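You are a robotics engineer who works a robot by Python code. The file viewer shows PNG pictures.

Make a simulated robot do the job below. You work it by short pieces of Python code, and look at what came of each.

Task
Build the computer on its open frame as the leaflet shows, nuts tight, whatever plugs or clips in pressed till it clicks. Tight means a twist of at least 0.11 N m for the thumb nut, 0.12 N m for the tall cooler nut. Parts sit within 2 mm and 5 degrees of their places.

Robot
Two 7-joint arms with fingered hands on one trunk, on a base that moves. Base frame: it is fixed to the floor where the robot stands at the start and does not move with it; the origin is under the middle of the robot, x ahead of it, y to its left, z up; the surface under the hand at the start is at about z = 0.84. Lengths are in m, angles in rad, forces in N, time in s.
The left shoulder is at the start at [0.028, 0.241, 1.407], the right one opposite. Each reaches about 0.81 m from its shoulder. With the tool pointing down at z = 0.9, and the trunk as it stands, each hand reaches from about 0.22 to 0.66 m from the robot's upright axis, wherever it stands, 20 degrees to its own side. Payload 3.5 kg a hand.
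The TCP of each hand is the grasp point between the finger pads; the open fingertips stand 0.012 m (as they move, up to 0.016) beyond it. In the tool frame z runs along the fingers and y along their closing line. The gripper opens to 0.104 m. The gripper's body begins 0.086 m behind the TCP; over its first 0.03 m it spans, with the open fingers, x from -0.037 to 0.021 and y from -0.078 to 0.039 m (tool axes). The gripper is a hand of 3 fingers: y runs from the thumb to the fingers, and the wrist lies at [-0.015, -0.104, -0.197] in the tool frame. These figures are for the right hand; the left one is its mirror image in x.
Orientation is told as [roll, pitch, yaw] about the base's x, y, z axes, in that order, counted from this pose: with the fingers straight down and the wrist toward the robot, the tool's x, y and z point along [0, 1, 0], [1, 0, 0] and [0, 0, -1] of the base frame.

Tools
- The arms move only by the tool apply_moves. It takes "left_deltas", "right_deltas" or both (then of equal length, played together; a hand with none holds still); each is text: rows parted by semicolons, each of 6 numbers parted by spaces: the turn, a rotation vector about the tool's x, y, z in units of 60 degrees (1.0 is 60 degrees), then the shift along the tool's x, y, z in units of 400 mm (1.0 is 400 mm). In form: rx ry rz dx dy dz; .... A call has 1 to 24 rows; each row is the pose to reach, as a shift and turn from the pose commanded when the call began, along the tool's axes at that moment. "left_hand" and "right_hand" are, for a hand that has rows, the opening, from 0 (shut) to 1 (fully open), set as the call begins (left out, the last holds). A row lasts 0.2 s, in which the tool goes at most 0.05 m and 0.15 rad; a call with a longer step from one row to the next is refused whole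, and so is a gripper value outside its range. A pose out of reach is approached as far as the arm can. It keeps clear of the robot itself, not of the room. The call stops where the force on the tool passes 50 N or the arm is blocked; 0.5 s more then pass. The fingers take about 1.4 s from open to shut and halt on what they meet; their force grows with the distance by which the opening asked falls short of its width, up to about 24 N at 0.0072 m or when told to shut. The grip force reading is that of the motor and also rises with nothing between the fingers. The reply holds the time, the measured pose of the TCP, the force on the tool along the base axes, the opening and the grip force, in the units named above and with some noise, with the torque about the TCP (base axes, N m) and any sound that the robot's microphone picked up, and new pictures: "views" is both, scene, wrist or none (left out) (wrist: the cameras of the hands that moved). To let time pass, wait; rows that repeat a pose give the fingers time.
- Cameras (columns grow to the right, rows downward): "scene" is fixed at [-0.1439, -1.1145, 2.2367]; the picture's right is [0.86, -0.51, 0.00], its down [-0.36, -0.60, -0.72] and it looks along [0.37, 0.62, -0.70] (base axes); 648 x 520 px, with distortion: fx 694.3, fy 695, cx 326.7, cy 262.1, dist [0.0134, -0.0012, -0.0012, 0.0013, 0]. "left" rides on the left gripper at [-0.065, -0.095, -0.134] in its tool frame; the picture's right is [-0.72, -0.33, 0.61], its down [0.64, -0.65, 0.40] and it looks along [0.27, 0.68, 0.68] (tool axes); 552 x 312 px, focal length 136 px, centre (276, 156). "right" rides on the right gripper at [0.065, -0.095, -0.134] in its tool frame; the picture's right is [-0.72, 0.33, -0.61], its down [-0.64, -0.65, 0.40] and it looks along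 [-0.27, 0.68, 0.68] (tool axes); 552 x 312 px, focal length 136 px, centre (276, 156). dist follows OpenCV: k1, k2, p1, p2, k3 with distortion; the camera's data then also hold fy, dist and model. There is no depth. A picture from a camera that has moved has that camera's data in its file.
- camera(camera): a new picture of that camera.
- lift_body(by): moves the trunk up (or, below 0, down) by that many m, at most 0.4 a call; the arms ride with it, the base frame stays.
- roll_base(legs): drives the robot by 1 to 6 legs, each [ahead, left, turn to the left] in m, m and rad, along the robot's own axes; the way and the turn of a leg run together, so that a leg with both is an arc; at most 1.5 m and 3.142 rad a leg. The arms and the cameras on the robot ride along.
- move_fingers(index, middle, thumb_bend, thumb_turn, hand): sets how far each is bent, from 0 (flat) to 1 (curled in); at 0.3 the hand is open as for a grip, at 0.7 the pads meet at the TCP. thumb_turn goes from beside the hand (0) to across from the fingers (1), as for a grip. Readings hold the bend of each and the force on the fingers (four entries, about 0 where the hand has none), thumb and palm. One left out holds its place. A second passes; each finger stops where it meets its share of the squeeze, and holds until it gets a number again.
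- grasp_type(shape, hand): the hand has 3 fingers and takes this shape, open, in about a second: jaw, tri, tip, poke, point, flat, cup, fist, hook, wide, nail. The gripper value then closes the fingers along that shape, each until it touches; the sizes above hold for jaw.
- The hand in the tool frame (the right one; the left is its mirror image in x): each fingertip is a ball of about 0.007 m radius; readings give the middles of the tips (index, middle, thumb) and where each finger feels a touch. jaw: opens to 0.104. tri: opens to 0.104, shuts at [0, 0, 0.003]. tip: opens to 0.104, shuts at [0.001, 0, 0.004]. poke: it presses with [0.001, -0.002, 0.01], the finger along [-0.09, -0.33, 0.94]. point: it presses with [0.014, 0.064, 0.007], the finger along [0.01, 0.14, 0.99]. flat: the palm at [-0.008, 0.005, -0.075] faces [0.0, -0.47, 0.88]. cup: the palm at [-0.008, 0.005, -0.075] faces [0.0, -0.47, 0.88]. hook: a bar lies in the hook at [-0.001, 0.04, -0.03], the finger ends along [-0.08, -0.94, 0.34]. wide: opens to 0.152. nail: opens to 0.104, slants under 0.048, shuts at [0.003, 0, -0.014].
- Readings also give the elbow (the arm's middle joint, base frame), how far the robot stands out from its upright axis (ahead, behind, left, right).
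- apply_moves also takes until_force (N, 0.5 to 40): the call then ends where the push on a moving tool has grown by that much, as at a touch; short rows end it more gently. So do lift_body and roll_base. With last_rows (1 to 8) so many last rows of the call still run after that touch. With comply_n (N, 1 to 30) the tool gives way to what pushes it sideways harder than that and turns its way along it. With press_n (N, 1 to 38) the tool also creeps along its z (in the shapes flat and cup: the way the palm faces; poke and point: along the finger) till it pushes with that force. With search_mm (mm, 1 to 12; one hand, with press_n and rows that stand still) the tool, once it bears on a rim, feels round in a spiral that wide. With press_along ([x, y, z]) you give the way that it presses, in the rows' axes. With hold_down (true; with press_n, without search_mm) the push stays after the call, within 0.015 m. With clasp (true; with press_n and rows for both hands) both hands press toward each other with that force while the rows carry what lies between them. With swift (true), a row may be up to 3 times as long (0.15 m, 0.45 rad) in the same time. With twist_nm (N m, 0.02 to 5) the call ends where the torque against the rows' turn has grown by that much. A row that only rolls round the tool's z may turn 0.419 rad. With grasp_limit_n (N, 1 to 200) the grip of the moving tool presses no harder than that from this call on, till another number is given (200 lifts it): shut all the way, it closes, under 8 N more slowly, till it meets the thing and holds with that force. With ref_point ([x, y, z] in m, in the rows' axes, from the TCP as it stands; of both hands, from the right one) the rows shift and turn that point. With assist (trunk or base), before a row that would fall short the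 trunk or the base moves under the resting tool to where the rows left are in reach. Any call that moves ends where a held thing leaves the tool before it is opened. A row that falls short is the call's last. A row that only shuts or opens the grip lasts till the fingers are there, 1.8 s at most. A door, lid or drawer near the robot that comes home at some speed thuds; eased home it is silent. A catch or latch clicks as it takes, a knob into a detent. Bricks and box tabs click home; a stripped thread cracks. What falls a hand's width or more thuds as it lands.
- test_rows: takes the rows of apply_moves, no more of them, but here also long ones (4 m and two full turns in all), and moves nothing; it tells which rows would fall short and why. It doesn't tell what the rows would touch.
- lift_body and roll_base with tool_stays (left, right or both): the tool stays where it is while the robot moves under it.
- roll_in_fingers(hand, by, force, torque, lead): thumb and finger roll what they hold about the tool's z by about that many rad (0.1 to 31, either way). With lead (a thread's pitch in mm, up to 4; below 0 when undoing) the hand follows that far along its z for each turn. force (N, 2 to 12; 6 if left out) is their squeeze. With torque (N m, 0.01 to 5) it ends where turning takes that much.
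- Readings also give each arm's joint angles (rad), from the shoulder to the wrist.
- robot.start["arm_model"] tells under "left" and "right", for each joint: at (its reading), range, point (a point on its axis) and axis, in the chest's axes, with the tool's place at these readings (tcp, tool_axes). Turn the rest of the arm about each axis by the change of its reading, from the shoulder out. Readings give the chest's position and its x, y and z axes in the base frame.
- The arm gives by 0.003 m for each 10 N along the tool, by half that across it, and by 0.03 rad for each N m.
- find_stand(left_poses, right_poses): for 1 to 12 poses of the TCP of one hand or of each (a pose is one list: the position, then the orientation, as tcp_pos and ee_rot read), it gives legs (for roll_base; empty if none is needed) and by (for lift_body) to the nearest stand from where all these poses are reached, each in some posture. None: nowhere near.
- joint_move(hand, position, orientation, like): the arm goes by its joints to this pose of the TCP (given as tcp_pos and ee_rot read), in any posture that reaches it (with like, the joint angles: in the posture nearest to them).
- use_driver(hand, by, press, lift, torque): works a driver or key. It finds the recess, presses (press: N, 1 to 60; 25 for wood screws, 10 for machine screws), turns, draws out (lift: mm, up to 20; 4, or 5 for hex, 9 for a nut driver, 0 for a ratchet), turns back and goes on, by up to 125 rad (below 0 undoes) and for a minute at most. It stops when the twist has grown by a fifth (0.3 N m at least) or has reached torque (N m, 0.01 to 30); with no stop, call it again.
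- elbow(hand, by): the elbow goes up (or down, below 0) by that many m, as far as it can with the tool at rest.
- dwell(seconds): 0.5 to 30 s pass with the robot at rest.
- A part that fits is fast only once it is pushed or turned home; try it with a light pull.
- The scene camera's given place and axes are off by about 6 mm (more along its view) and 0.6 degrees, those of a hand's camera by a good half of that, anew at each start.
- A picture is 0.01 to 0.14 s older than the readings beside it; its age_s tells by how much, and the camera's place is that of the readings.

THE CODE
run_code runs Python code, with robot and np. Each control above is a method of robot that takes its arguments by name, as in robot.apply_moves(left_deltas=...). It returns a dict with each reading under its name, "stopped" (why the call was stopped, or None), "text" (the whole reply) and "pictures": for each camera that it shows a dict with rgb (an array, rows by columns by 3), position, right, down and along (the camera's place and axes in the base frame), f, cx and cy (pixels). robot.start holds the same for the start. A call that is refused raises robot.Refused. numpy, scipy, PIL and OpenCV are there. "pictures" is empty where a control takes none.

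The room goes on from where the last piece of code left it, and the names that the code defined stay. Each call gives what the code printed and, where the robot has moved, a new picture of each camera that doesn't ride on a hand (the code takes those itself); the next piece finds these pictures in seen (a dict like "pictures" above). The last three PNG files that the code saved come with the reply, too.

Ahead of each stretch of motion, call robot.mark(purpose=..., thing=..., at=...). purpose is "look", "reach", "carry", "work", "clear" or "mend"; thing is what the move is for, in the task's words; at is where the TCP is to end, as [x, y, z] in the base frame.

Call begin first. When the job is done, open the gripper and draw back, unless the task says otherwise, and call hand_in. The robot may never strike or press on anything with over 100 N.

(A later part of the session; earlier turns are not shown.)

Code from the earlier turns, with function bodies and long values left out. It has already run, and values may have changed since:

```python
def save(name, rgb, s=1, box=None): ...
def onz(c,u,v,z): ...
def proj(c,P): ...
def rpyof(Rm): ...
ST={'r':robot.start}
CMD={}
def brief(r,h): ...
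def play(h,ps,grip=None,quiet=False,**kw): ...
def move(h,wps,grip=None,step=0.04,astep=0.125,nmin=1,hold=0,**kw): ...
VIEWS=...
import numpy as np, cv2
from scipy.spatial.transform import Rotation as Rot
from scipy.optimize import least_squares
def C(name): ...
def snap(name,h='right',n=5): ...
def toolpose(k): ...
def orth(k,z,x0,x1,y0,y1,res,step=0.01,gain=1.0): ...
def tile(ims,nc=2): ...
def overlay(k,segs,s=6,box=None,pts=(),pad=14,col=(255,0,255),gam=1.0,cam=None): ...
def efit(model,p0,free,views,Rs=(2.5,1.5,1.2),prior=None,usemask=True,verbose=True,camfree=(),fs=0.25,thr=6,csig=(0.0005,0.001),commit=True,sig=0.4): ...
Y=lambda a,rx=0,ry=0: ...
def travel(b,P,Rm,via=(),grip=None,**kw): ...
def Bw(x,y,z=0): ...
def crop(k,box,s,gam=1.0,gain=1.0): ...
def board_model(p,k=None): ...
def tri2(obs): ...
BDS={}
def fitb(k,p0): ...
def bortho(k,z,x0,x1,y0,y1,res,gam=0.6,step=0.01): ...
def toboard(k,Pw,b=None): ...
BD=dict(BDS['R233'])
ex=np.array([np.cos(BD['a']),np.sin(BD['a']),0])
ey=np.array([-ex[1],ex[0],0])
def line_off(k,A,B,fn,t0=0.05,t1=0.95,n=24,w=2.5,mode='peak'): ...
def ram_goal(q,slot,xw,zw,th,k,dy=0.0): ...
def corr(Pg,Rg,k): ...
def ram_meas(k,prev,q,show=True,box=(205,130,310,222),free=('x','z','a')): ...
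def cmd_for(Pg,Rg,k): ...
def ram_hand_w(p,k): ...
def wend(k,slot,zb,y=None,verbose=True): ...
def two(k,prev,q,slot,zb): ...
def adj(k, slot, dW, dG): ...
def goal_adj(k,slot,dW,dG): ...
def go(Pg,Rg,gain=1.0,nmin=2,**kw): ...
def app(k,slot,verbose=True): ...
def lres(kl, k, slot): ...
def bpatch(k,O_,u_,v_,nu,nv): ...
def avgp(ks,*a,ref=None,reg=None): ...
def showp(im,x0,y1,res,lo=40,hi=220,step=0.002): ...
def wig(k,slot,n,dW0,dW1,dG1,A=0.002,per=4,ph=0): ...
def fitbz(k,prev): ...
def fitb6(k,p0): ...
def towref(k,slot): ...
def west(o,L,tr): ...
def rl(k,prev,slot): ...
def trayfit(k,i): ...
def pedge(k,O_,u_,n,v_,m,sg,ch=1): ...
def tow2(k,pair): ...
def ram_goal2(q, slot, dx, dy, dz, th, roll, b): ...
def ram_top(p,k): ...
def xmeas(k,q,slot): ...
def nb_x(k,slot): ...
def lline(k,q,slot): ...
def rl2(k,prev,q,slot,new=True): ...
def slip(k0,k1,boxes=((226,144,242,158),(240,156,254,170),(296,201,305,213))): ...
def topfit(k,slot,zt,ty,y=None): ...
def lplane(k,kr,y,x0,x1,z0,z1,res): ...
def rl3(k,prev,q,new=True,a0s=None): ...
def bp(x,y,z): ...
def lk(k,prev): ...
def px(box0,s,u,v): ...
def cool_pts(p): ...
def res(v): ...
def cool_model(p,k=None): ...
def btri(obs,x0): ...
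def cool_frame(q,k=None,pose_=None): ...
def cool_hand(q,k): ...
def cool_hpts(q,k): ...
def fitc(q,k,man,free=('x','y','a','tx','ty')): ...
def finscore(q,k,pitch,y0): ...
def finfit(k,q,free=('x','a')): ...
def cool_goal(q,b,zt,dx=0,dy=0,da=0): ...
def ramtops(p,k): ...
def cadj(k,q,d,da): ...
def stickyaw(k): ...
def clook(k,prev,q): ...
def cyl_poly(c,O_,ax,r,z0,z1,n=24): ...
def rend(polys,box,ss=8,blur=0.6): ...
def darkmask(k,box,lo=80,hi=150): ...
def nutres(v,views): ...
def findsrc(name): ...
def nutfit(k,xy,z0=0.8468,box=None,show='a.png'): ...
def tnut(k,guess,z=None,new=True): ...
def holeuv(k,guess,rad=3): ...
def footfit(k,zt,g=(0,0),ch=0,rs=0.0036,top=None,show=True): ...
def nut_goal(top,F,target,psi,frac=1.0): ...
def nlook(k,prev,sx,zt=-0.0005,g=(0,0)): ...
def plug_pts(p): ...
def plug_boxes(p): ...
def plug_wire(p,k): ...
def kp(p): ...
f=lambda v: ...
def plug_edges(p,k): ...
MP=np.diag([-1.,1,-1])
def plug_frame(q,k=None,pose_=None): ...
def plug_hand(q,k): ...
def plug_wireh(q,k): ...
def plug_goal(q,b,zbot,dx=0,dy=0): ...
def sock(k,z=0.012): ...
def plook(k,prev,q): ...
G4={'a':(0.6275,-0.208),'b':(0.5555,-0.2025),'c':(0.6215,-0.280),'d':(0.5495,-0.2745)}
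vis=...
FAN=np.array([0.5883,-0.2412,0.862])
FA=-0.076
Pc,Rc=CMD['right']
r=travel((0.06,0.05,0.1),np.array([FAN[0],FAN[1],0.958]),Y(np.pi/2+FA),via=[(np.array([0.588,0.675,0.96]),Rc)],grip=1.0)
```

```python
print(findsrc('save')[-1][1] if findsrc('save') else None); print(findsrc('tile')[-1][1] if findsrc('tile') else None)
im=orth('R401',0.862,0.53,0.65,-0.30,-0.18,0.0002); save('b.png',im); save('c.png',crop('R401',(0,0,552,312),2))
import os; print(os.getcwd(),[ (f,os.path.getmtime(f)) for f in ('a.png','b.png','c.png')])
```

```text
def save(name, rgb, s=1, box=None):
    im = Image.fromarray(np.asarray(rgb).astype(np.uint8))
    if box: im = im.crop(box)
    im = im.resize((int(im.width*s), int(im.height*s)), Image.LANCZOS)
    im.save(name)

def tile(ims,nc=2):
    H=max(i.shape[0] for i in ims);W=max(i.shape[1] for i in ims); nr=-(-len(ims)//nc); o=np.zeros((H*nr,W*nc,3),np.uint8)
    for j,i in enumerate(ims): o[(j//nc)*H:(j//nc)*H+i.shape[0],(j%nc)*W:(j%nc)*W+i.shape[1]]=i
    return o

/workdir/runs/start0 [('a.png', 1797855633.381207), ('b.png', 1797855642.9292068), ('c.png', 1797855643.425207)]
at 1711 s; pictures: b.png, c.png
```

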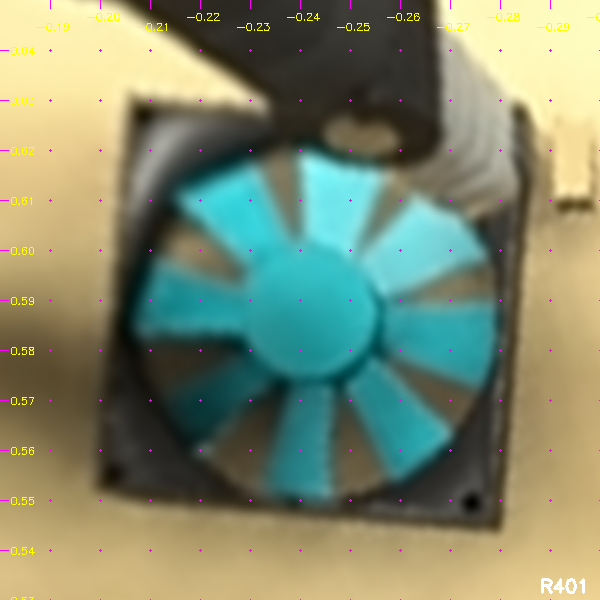

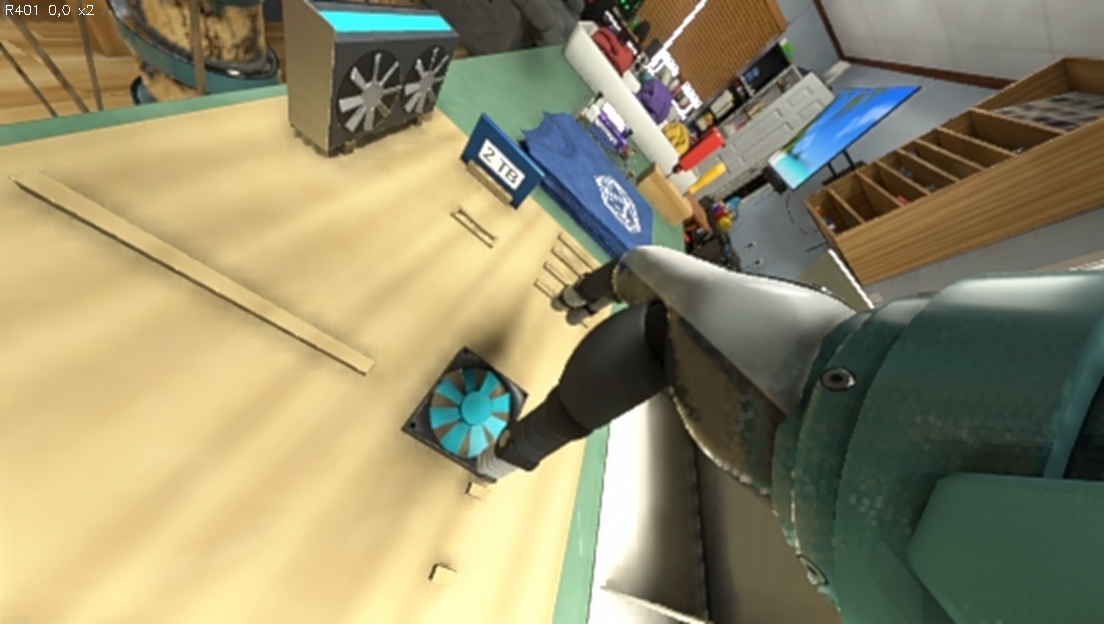

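```python
RF=Y(np.pi/2+FA)
r=move('right',[(np.array([0.5875,-0.2414,0.90]),RF),(np.array([0.5875,-0.2414,0.872]),RF)],step=0.03)
r=move('right',[(np.array([0.5875,-0.2414,0.8595]),RF)],step=0.006,until_force=4)
print(ST['r']['right_fingertips'])
snap('R402'); save('a.png',tile([orth('R402',0.862,0.53,0.65,-0.31,-0.17,0.0002),crop('R402',(120,60,400,312),3)],2))
```

```text
t 1714.1 stop: None | P [ 0.5849 -0.2423  0.872 ] rpy [-0.004 -0.002  1.497] F [0.0, 0.1, 0.5] T [0.01, -0.02, -0.02] w 0.0967 gf 0.1 [0.0, 0.0, 0.0, 0.0, 0.1, 0.0]
    right joints allow a turn about the tool's z of : [4.014, -0.524]
t 1715.5 stop: None | P [ 0.5871 -0.2404  0.8601] rpy [-0.004 -0.001  1.497] F [-0.1, 0.2, 0.5] T [-0.05, 0.0, -0.01] w 0.0967 gf 0.0 [0.1, 0.0, 0.1, 0.1, 0.0, 0.0]
    right joints allow a turn about the tool's z of : [4.014, -0.349]
[[0.0063, 0.0583, 0.0033], [-0.0108, 0.0589, 0.0051], [0.0001, -0.0593, 0.0007]]
at 1718 s; pictures: scene, a.png
```

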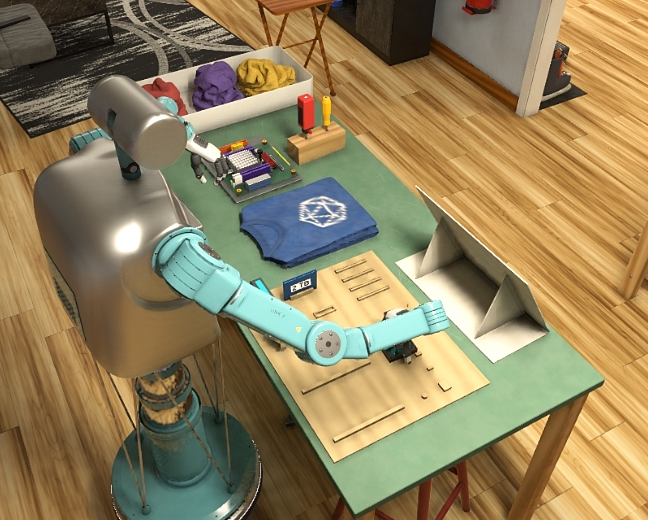

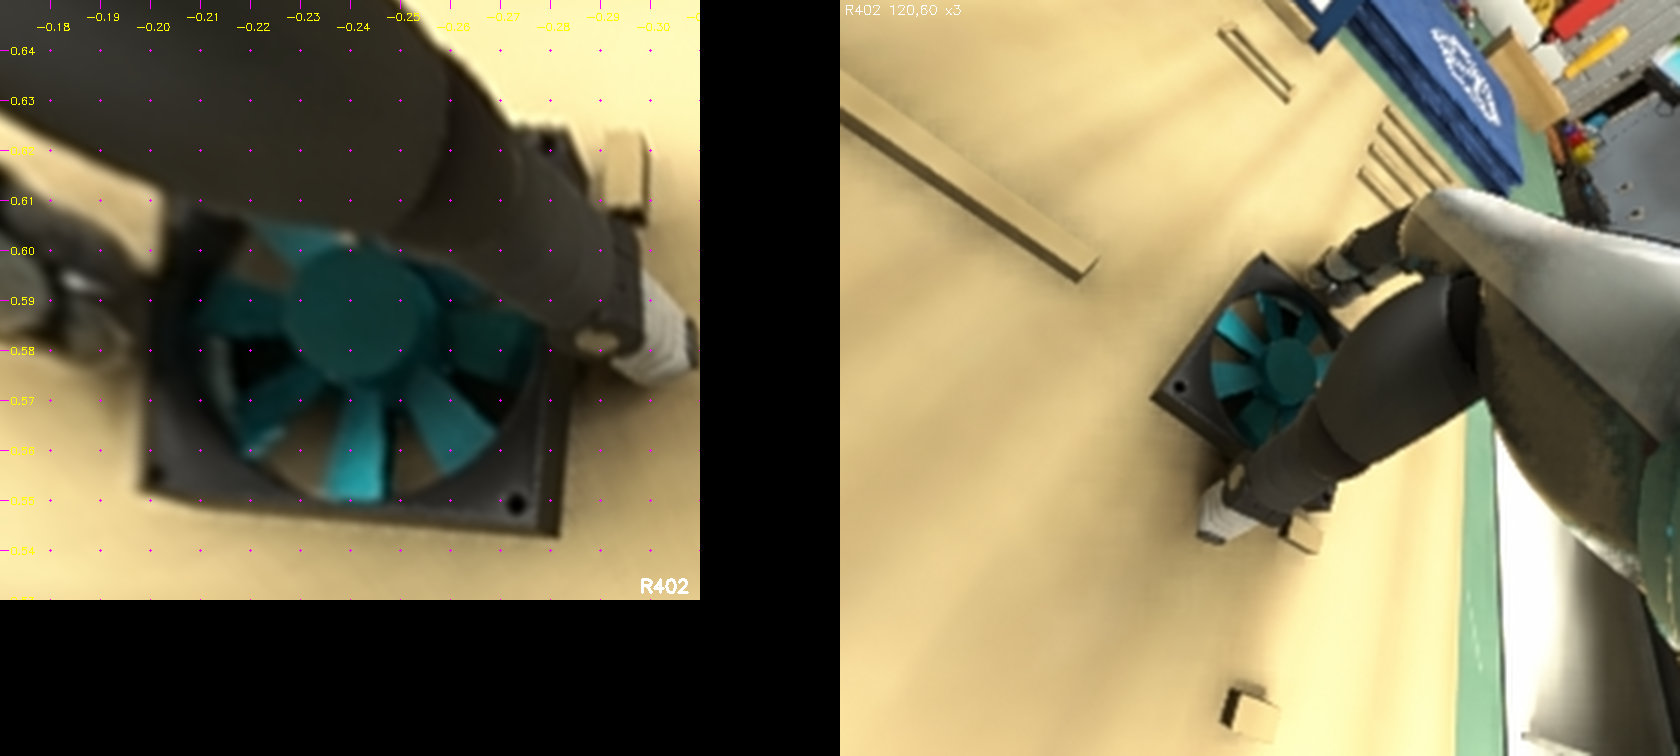

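```python
Pc,Rc=CMD['right']
r=play('right',[(Pc+np.array([0,-0.0005,-0.0007]),Rc)]*3,grip=0.6,grasp_limit_n=16)
print(r['right_fingertips']); print(r['text'][-900:])
snap('R403'); save('a.png',tile([orth('R403',0.862,0.53,0.65,-0.31,-0.17,0.0002),crop('R403',(220,120,360,260),5,0.7)],2))
```

```text
t 1721.4 stop: None | P [ 0.5878 -0.2426  0.859 ] rpy [-0.004 -0.001  1.497] F [-0.6, -0.5, -0.1] T [0.02, 0.02, 0.01] w 0.0766 gf 15.7 [10.8, 3.4, 0.0, 0.1, 14.2, 0.0]
    left_mean force : [-0.23, -0.13, -0.1]
    right_mean force : [-0.45, 0.07, -0.12]
    right_touch : [[0.0063, 0.0411, 0.0044], [-0.0106, 0.0408, 0.0043], [-0.0003, -0.0385, 0.0034]]
    right joints allow a turn about the tool's z of : [4.014, -0.349]
[[0.0062, 0.0447, 0.0039], [-0.0115, 0.0461, 0.0045], [0.0, -0.0438, 0.0033]]
97]
right_wrist_force: [-0.6, -0.5, -0.1]
right_mean force: [-0.45, 0.07, -0.12]
right_ft_torque: [0.02, 0.02, 0.01]
right_gripper_width: 0.0766
right_finger_force: 15.7
right_shape: jaw
right_bend: [0.41, 0.4, 0.41, 0.99]
right_finger forces: [10.8, 3.4, 0.0, 0.1, 14.2, 0.0]
right_fingertips: [[0.0062, 0.0447, 0.0039], [-0.0115, 0.0461, 0.0045], [0.0, -0.0438, 0.0033]]
right_touch: [[0.0063, 0.0411, 0.0044], [-0.0106, 0.0408, 0.0043], [-0.0003, -0.0385, 0.0034]]
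right_joint angles: [0.759, 0.623, -0.407, 0.86, 1.381, -1.468, -1.613]
right_elbow: [0.3194, -0.3173, 1.1086]
right joints allow a turn about the tool's z of: [4.014, -0.349]
trunk travel left (down, up): [-0.38, 0.374]
robot x, y, heading: [0.06, 0.0642, 0.094]
stands out: [0.543, 0.24, 0.529, 0.52]
chest position: [0.0832, 0.0698, 1.2847]
chest axes: [[0.9931, 0.092, -0.0726], [-0.0923, 0.9957, 0.0], [0.0723, 0.0067, 0.9974]]
at 1721 s; pictures: scene, a.png
```

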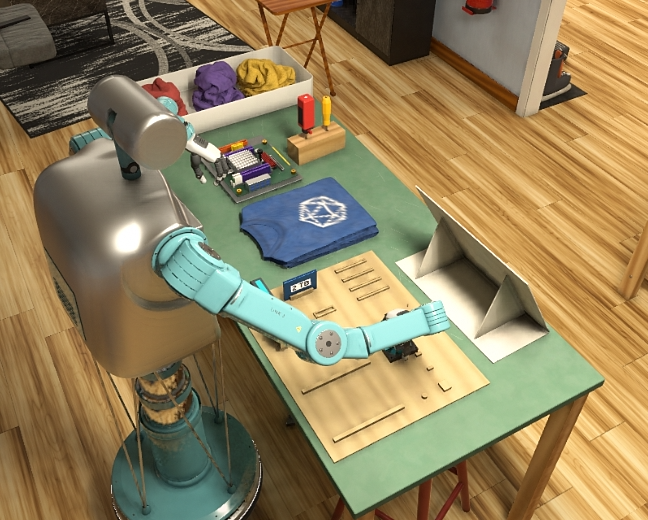

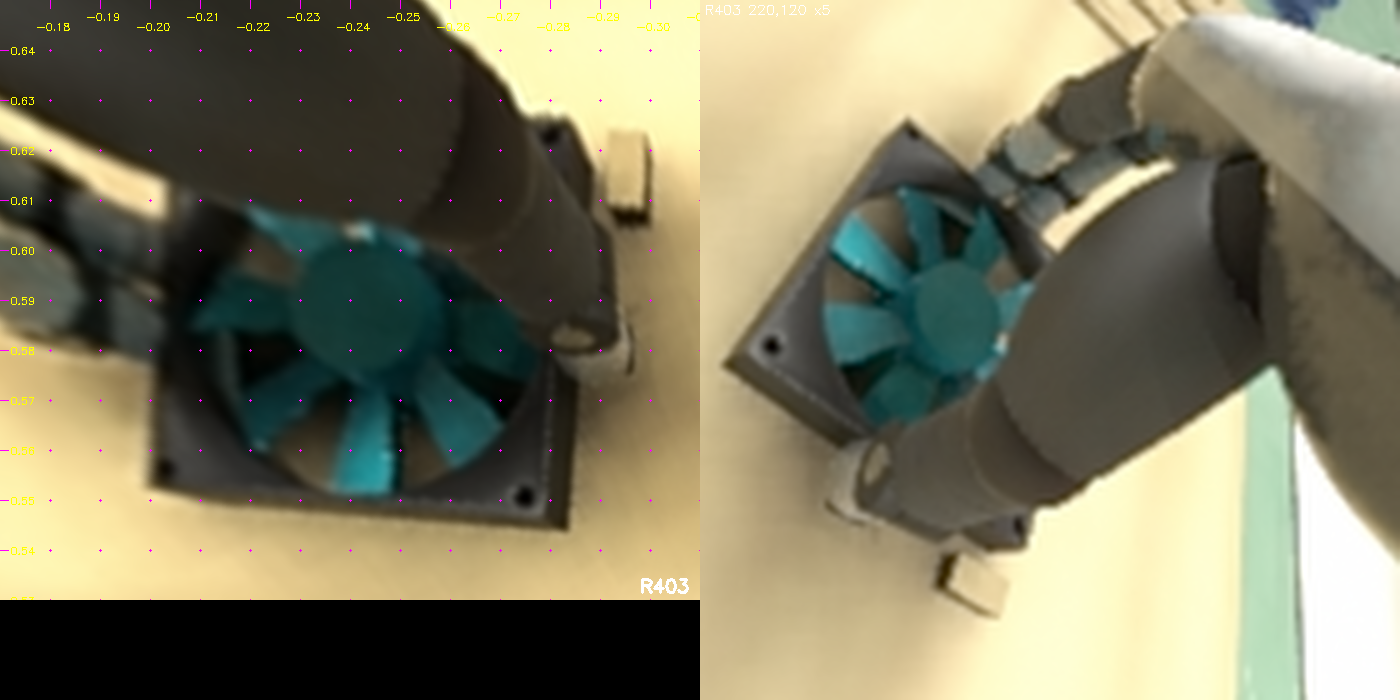

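```python
PG=Bw(-0.0298,0.004,0.056); print(PG)
robot.mark(purpose="carry",thing="fan",at=[float(v) for v in PG])
Pc,Rc=CMD['right']
r=travel((0.04,0.67,0.21),np.array([PG[0]+0.004,PG[1]+0.012,0.965]),Y(np.pi/2+0.02),via=[(Pc+np.array([0,0,0.03]),Rc)],step=0.03)
brief(r,'right'); print(r['right_fingertips'])
snap('R404'); print(fitb('R404',BDS['R400']))
save('a.png',tile([bortho('R404',0.044,-0.11,0.05,-0.07,0.08,0.0002),crop('R404',(200,110,380,270),5,0.7)],2))
```

```text
[0.5698 0.6024 0.9192]
base [0.0373, 0.6714, 0.209] stop None
    right P [0.5731 0.6116 0.9641] rpy [-0.001 -0.006  1.596] F [0.2, 0.0, -0.4] T [-0.01, 0.01, -0.03] w 0.0744 gf 16.1 [11.1, 3.1, 0.0, 0.1, 14.2, 0.0]
t 1727.2 stop: None | P [0.5731 0.6116 0.9641] rpy [-0.001 -0.006  1.596] F [0.2, 0.0, -0.4] T [-0.01, 0.01, -0.03] w 0.0744 gf 16.1 [11.1, 3.1, 0.0, 0.1, 14.2, 0.0]
    right_touch : [[0.0056, 0.0404, 0.0047], [-0.0124, 0.0412, 0.004], [-0.0003, -0.0389, 0.0032]]
[[0.0062, 0.0447, 0.0039], [-0.012, 0.046, 0.004], [0.0008, -0.0441, 0.003]]
{'x': np.float64(0.5985614973180281), 'y': np.float64(0.5994812155748294), 'z': np.float64(0.863205544229612), 'a': np.float64(0.021939675993551764), 'rx': np.float64(0.00029926980329985086), 'ry': np.float64(0.0008830054090594684), 'hx': np.float64(0.10988255612983232), 'hy': np.float64(0.11004804520959553), 'sx': np.float64(-0.02989126938107994), 'sy': np.float64(0.003789602603426843), 'gx': np.float64(0.017666074696904354), 'gy': np.float64(0.02132603379683024), 'gz': np.float64(0.0039333283410443), 'dx': np.float64(0.005314879001465102), 'dy': np.float64(0.006208545455990839), 'bx': 0.0567, 'by': 0.0722, 'bz': np.float64(0.002886022315225125), 'br': 0.0116, 'th': 0.0}
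at 1727 s; pictures: scene, a.png
```

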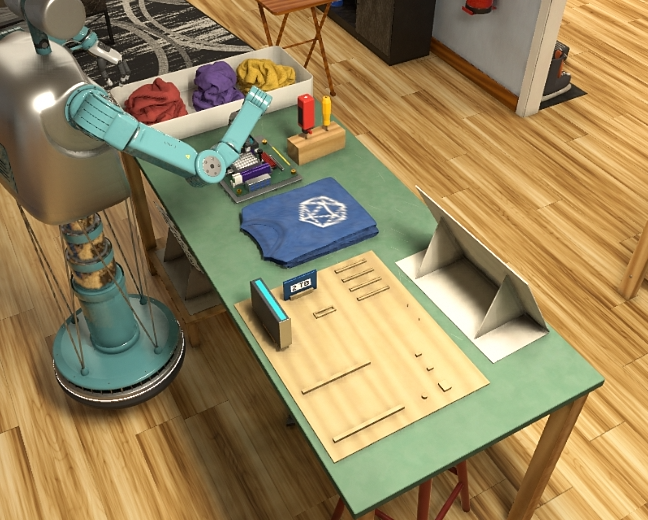

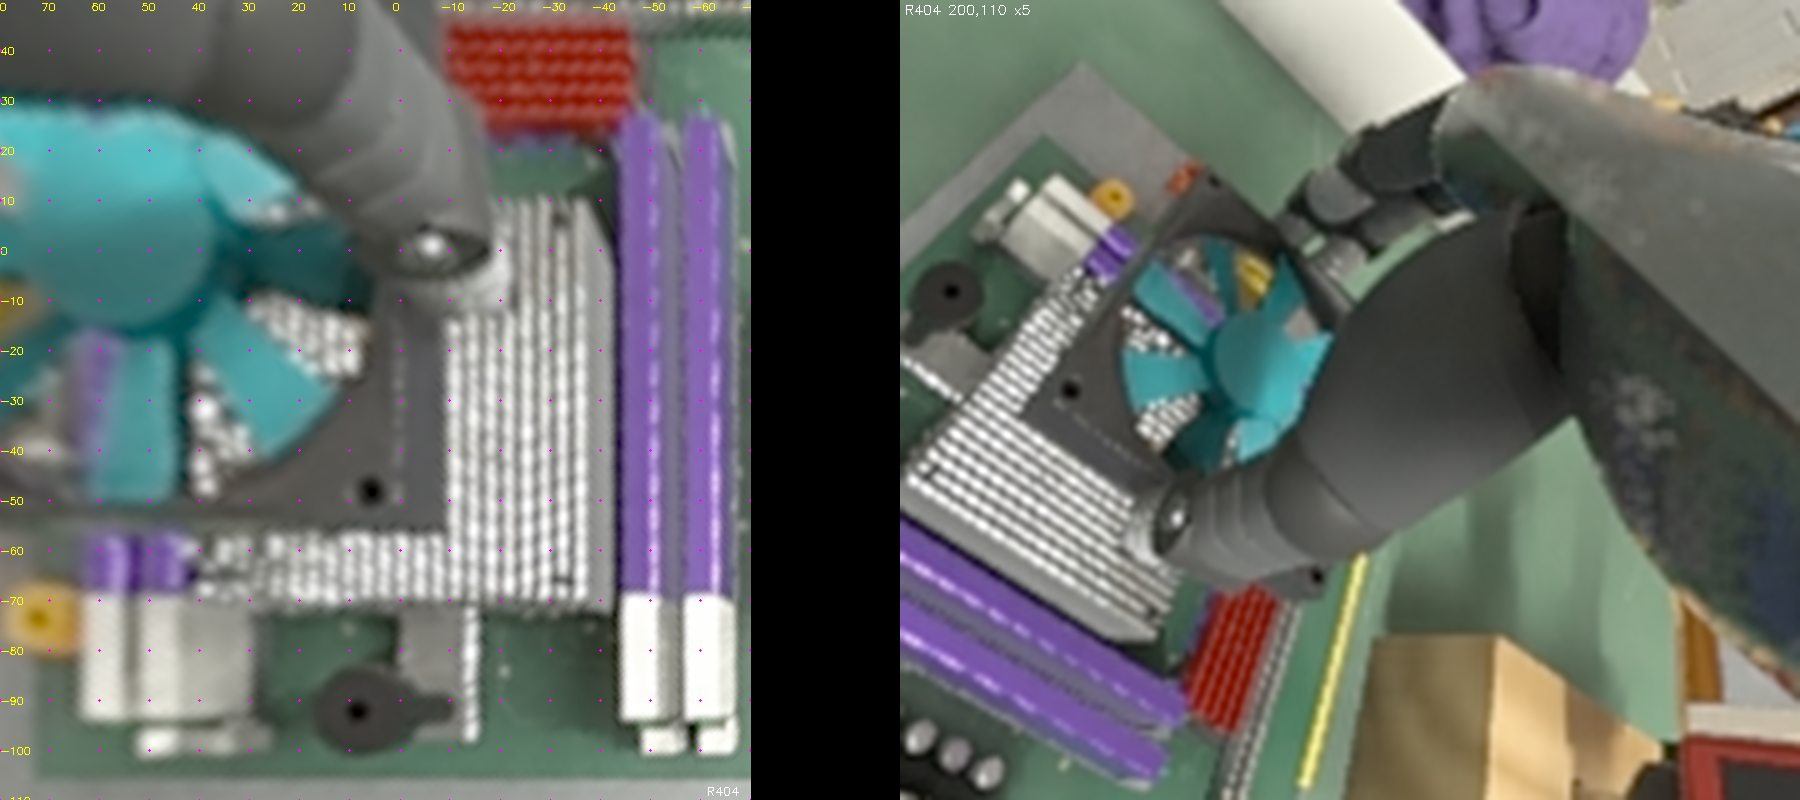

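```python
print(MP)
def fan_frame(q,k=None,pose_=None):
    P,Rm=pose_ or toolpose(k); return P+Rm@np.array([q['x'],q['y'],q['z']]),Rm@Rot.from_euler('xyz',[q['tx'],q['ty'],q['a']]).as_matrix()@MP
def fan_hand(q,k):
    O_,Rr_=fan_frame(q,k); W=lambda *v:O_+Rr_@np.array(v); h=q['h']; t=q['t']
    return {'xb':(W(-h,-h+0.002,-t),W(-h,h-0.002,-t)),'yb':(W(-h+0.002,-h,-t),W(-0.012,-h,-t)),'yt':(W(-h+0.002,h,0),W(-0.016,h,0)),'v':(W(-h,-h,-0.001),W(-h,-h,-t+0.001))}
def fan_holes(q,k,z=0):
    O_,Rr_=fan_frame(q,k); g=q['g']; return {n:O_+Rr_@np.array([sx*g,sy*g,z]) for n,(sx,sy) in {'a':(1,1),'b':(-1,1),'c':(1,-1),'d':(-1,-1)}.items()}
qf=dict(x=0,y=0.0005,z=-0.003,tx=0,ty=0,a=0,h=0.04,t=0.015,g=0.036)
ims=[]
for k in ('R403','R404'):
    H=fan_holes(qf,k); uv={n:holeuv(k,H[n],2.5) for n in 'bcd'}; print(k,{n:u.round(2).tolist() for n,u in uv.items()},{n:proj(C(k),H[n])[0].round(2).tolist() for n in 'bcd'})
    ims.append(overlay(k,fan_hand(qf,k),8,box=(215,135,300,235),pts=list(H.values()),gam=0.6))
save('a.png',tile(ims,2))
```

```text
[[-1.  0.  0.]
 [ 0.  1.  0.]
 [ 0.  0. -1.]]
R403 {'b': [262.03, 146.33], 'c': [283.14, 224.71], 'd': [233.81, 188.74]} {'b': [260.93, 145.63], 'c': [282.04, 224.51], 'd': [232.21, 188.24]}
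R404 {'b': [262.33, 145.93], 'c': [282.94, 224.81], 'd': [233.61, 187.74]} {'b': [260.93, 145.63], 'c': [282.04, 224.51], 'd': [232.21, 188.24]}
at 1727 s; pictures: a.png
```

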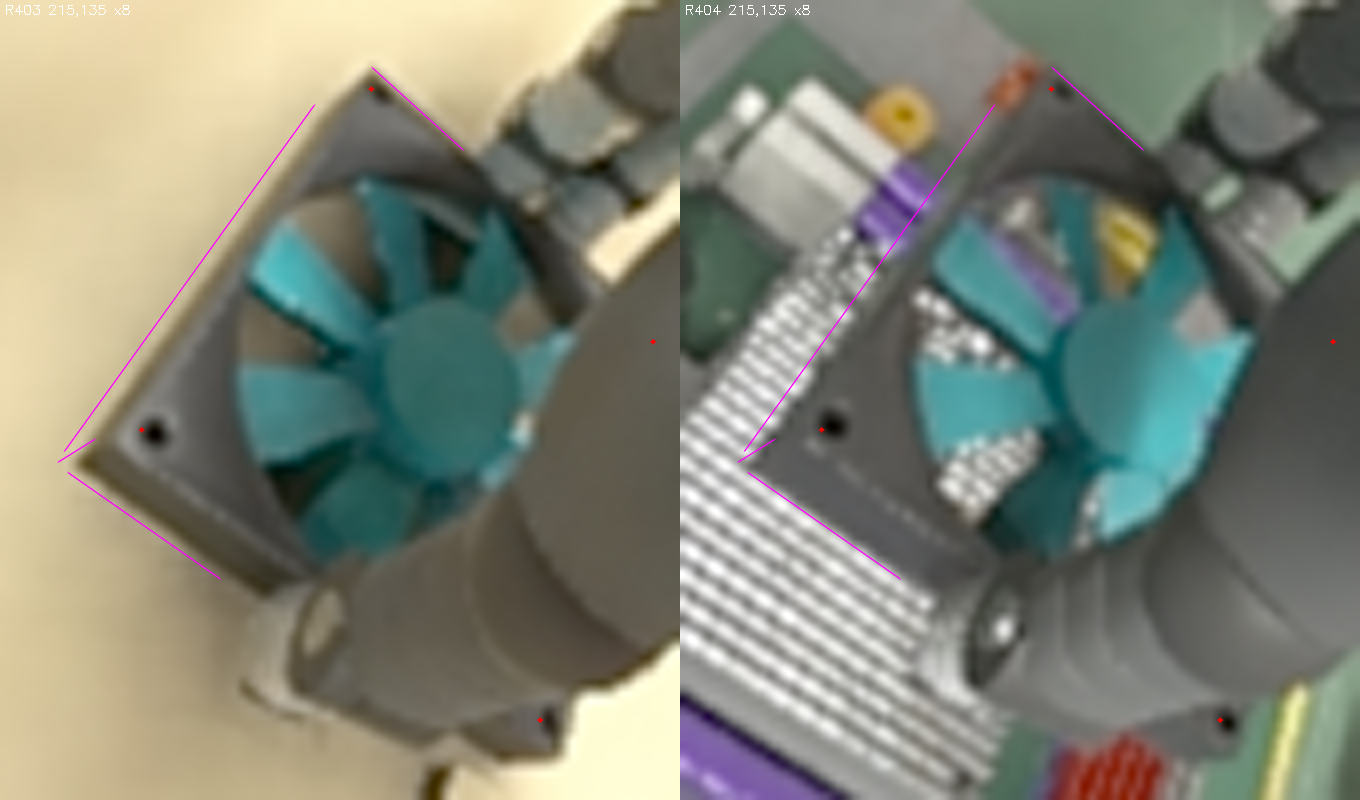

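```python
def fanfit(k,q,rad=2.0):
    H=fan_holes(q,k); uv={n:holeuv(k,H[n],rad) for n in 'bcd'}; names=['x','y','z','tx','ty','a']
    def f(v):
        qq=dict(q,**dict(zip(names,v))); H=fan_holes(qq,k)
        return np.r_[np.concatenate([(proj(C(k),H[n])[0]-uv[n])/0.3 for n in 'bcd']),(qq['z']+0.003)/0.0007,qq['tx']/0.012,qq['ty']/0.012,(qq['y']-0.0009)/0.0008]
    s=least_squares(f,[q[n] for n in names],x_scale=1e-3); q=dict(q,**dict(zip(names,map(float,s.x)))); print({n:round(q[n],4) for n in names},s.fun.round(1)); return q
def fan_goal(q,b,zb,dx=0,dy=0,da=0):
    Dw=Rot.from_euler('z',b['a']+da).as_matrix(); Ow=np.array([b['x'],b['y'],b['z']])+Rot.from_euler('z',b['a']).as_matrix()@np.array([-0.0298+dx,0.004+dy,zb+q['t']])
    Rm=Dw@(Rot.from_euler('xyz',[q['tx'],q['ty'],q['a']]).as_matrix()@MP).T
    return Ow-Rm@np.array([q['x'],q['y'],q['z']]),Rm
qf3=fanfit('R403',qf,2.5); qf=fanfit('R404',qf3)
save('a.png',tile([overlay('R404',fan_hand(qf,'R404'),8,box=(195,135,300,235),pts=list(fan_holes(qf,'R404').values()),gam=0.6),bortho('R404',0.045,-0.075,0.015,-0.045,-0.015,0.0001,gam=1.0,step=0.005)],2))
print(fan_goal(qf,BDS['R404'],0.051)[0],rpyof(fan_goal(qf,BDS['R404'],0.051)[1]))
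```

```text
{'x': -0.0017, 'y': 0.0011, 'z': -0.0029, 'tx': 0.0002, 'ty': -0.0008, 'a': 0.0011} [-0.1 -0.2  0.   0.2  0.  -0.   0.2  0.  -0.1  0.2]
{'x': -0.0014, 'y': 0.0011, 'z': -0.0034, 'tx': 0.0015, 'ty': -0.0019, 'a': 0.0149} [-0.   0.2 -0.3 -0.2  0.1  0.1 -0.5  0.1 -0.2  0.2]
[0.5673 0.6017 0.9258] [ 0.0019 -0.0016  1.6077]
at 1727 s; pictures: a.png
```

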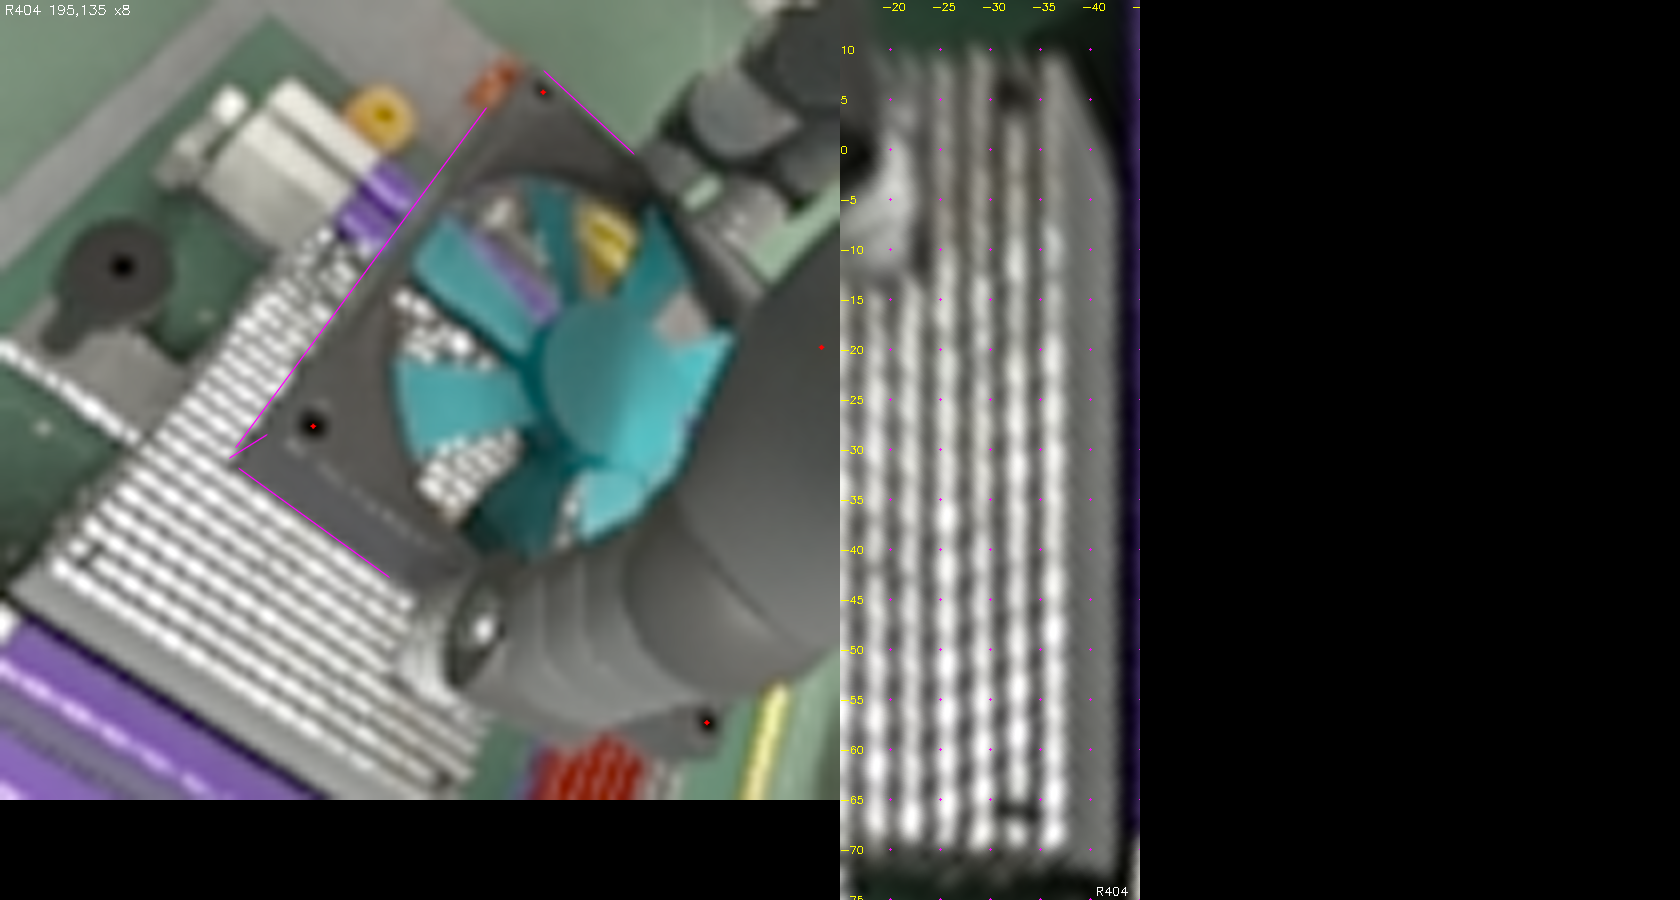

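```python
Pg,Rg=fan_goal(qf,BDS['R404'],0.0495,dx=-0.0002)
r=move('right',[(Pg+np.array([0,0,0.018]),Rg)],step=0.02,quiet=True)
r=move('right',[(Pg,Rg)],step=0.008,until_force=4)
def flook(k,prev,q):
    snap(k); BDS[k]=dict(BDS[prev],a=0.021); BDS[k]=efit(board_model,dict(BD,**BDS[k]),['x','y'],[k],thr=4,Rs=(3,2,1.2),verbose=False)
    q=fanfit(k,q); H=fan_holes(q,k,-q['t'])
    print('board',{n:round(float(BDS[k][n]),4) for n in 'xya'},'hole bottoms',{n:(toboard(k,P)*1e3).round(1).tolist() for n,P in H.items()})
    zb=np.mean([toboard(k,P)[2] for P in H.values()])
    save('a.png',tile([bortho(k,0.043,-0.085,0.025,-0.052,0.06,0.000135,gam=0.8),bortho(k,zb,-0.085,0.025,-0.052,0.06,0.000135,gam=0.8)],2)); return q
qf=flook('R405','R404',qf)
```

```text
t 1729.6 stop: None | P [0.566  0.6011 0.9256] rpy [-0.002 -0.006  1.603] F [0.3, -0.2, -0.9] T [-0.01, 0.02, 0.04] w 0.0744 gf 16.0 [10.8, 3.5, 0.0, 0.0, 14.4, 0.0]
    right_touch : [[0.0059, 0.0409, 0.0042], [-0.0105, 0.0411, 0.0044], [0.0011, -0.0391, 0.004]]
    right joints allow a turn about the tool's z of : [2.967, -1.396]
{'x': -0.0016, 'y': 0.0012, 'z': -0.0034, 'tx': 0.0004, 'ty': 0.0026, 'a': -0.0006} [ 0.1  0.4 -0.1 -0.2 -0.2  0.1 -0.5  0.   0.2  0.4]
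board {'x': 0.599, 'y': 0.5998, 'a': 0.021} hole bottoms {'a': [4.6, 40.1, 51.3], 'b': [-67.4, 39.2, 51.3], 'c': [5.5, -31.8, 50.9], 'd': [-66.5, -32.8, 51.0]}
at 1730 s; pictures: scene, a.png
```

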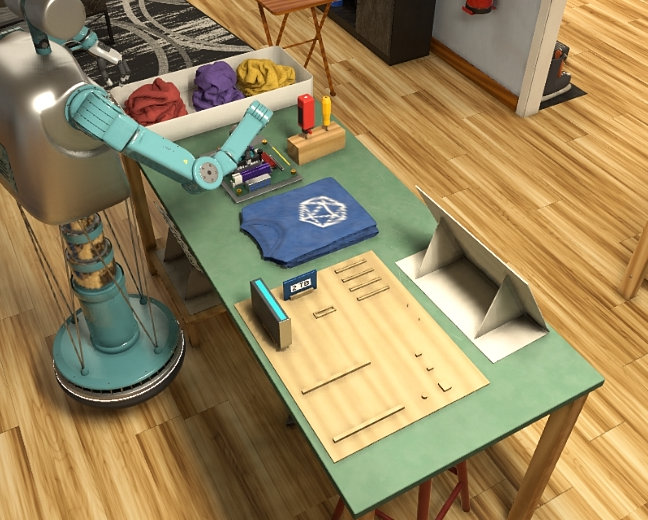

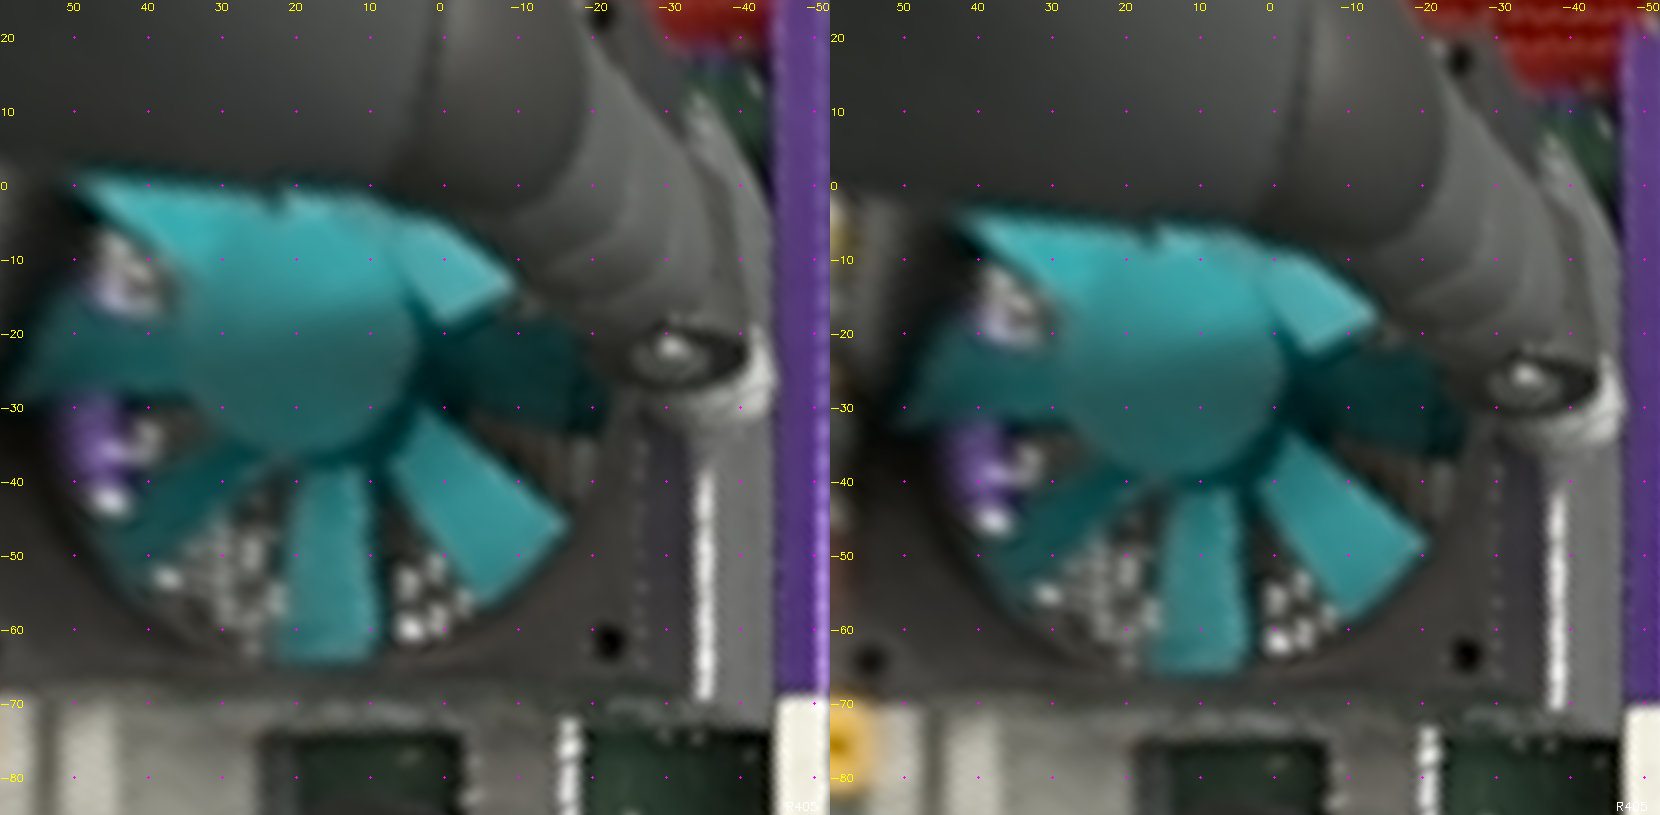

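```python
Pc,Rc=CMD['right']; Rn=Rot.from_euler('z',-0.009).as_matrix()@Rc; Pn=Pc+ex*0.0012+ey*0.0005
r=move('right',[(Pn+np.array([0,0,-0.002]),Rn),(Pn+np.array([0,0,-0.013]),Rn)],step=0.002,until_force=3.5)
qf=flook('R406','R405',qf)
```

```text
*** heard: snap
t 1731.5 stop: stopped in row 7 (right hand): the force on the tool changed by as much as was asked; the commanded pose now lies on the row's line, as far along as the tool got | P [0.5679 0.6021 0.919 ] rpy [0.002 0.    1.598] F [-1.8, -0.9, 0.4] T [0.03, 0.0, 0.0] w 0.074 gf 15.9 [10.6, 3.2, 0.0, 0.1, 14.6, 0.0]
    right_touch : [[0.0054, 0.0415, 0.0041], [-0.0114, 0.0414, 0.0046], [0.0006, -0.0389, 0.0031]]
    right joints allow a turn about the tool's z of : [2.967, -1.222]
    heard : snap
    stopped in row 7 (right hand) : the force on the tool changed by as much as was asked; the commanded pose now lies on the row's line, as far along as the tool got
{'x': -0.0017, 'y': 0.0011, 'z': -0.0032, 'tx': -0.0015, 'ty': -0.0011, 'a': 0.003} [-0.2  0.  -0.1  0.1  0.2 -0.  -0.2 -0.1 -0.1  0.2]
board {'x': 0.5992, 'y': 0.5996, 'a': 0.021} hole bottoms {'a': [7.1, 40.7, 43.8], 'b': [-64.9, 40.5, 43.9], 'c': [7.3, -31.3, 43.7], 'd': [-64.7, -31.5, 43.7]}
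at 1731 s; pictures: scene, a.png
```

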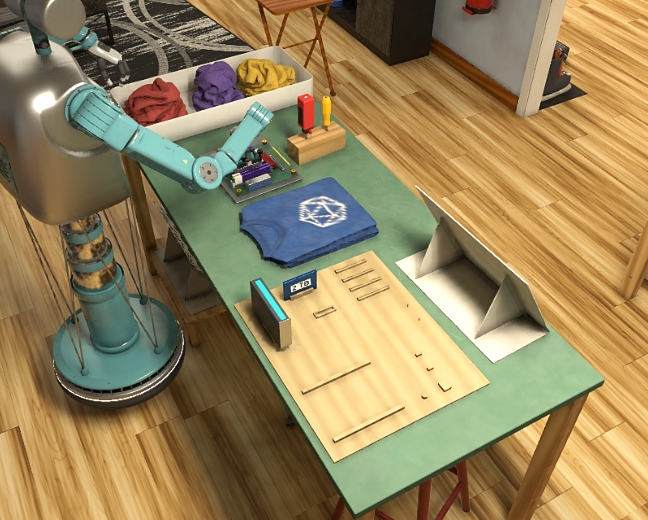

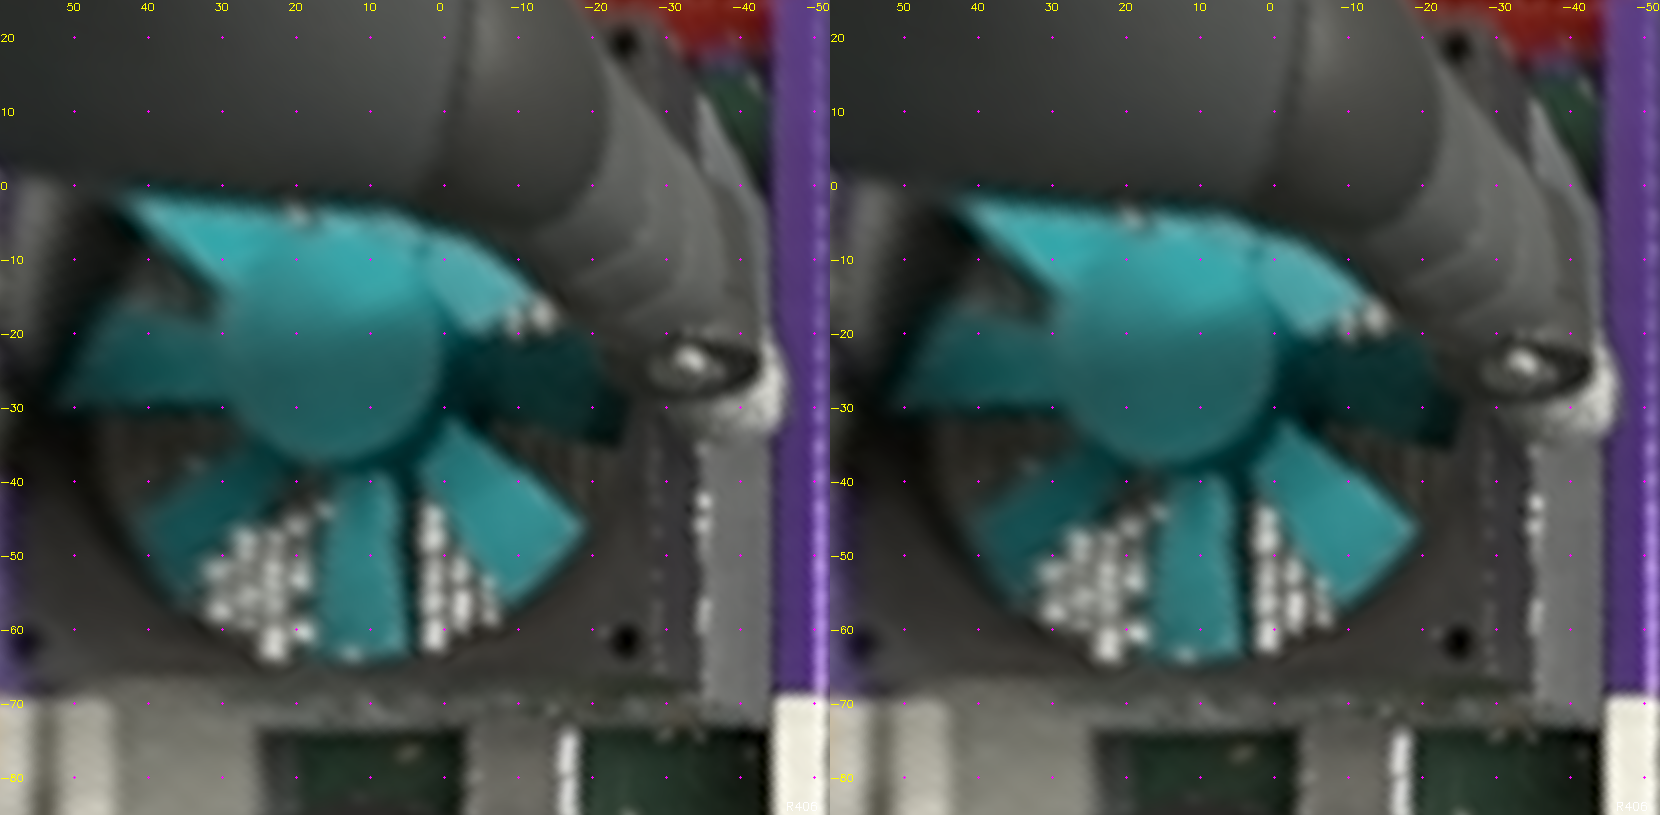

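```python
robot.mark(purpose="work",thing="fan",at=[0.5675,0.602,0.918])
Pc,Rc=CMD['right']; Pn=Pc-ex*0.0008
r=move('right',[(Pn+np.array([0,0,-0.008]),Rc)],step=0.002,until_force=7)
snap('R407')
r=move('right',[(Pn+np.array([0,0,0.003]),Rc)],step=0.003,hold=1)
qf=flook('R408','R406',qf)
```

```text
t 1732.9 stop: stopped in row 4 (right hand): the force on the tool changed by as much as was asked; the commanded pose now lies on the row's line, as far along as the tool got | P [0.5676 0.6022 0.9188] rpy [0.001 0.    1.597] F [-0.3, -0.3, 2.0] T [0.0, 0.0, 0.0] w 0.0741 gf 16.4 [10.8, 3.1, 0.0, 0.1, 14.5, 0.0]
    right_touch : [[0.0061, 0.0403, 0.0041], [-0.011, 0.0406, 0.0039], [-0.0001, -0.0396, 0.0027]]
    right joints allow a turn about the tool's z of : [2.967, -1.222]
    stopped in row 4 (right hand) : the force on the tool changed by as much as was asked; the commanded pose now lies on the row's line, as far along as the tool got
t 1733.5 stop: None | P [0.5676 0.6021 0.9193] rpy [0.002 0.    1.597] F [-0.3, 0.6, -4.3] T [0.06, -0.01, -0.03] w 0.0741 gf 16.3 [11.4, 3.2, 0.1, 0.0, 14.0, 0.1]
    right_touch : [[0.0057, 0.0404, 0.0043], [-0.011, 0.0415, 0.004], [-0.0002, -0.0396, 0.0033]]
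    right joints allow a turn about the tool's z of : [2.967, -1.222]
{'x': -0.0017, 'y': 0.001, 'z': -0.0032, 'tx': 0.002, 'ty': 0.0003, 'a': -0.0008} [ 0.1  0.2 -0.1 -0.2 -0.1  0.1 -0.3  0.2  0.   0.1]
board {'x': 0.5992, 'y': 0.5996, 'a': 0.021} hole bottoms {'a': [6.6, 40.6, 43.9], 'b': [-65.4, 40.1, 44.1], 'c': [7.1, -31.4, 44.1], 'd': [-64.9, -31.9, 44.3]}
at 1734 s; pictures: scene, a.png
```

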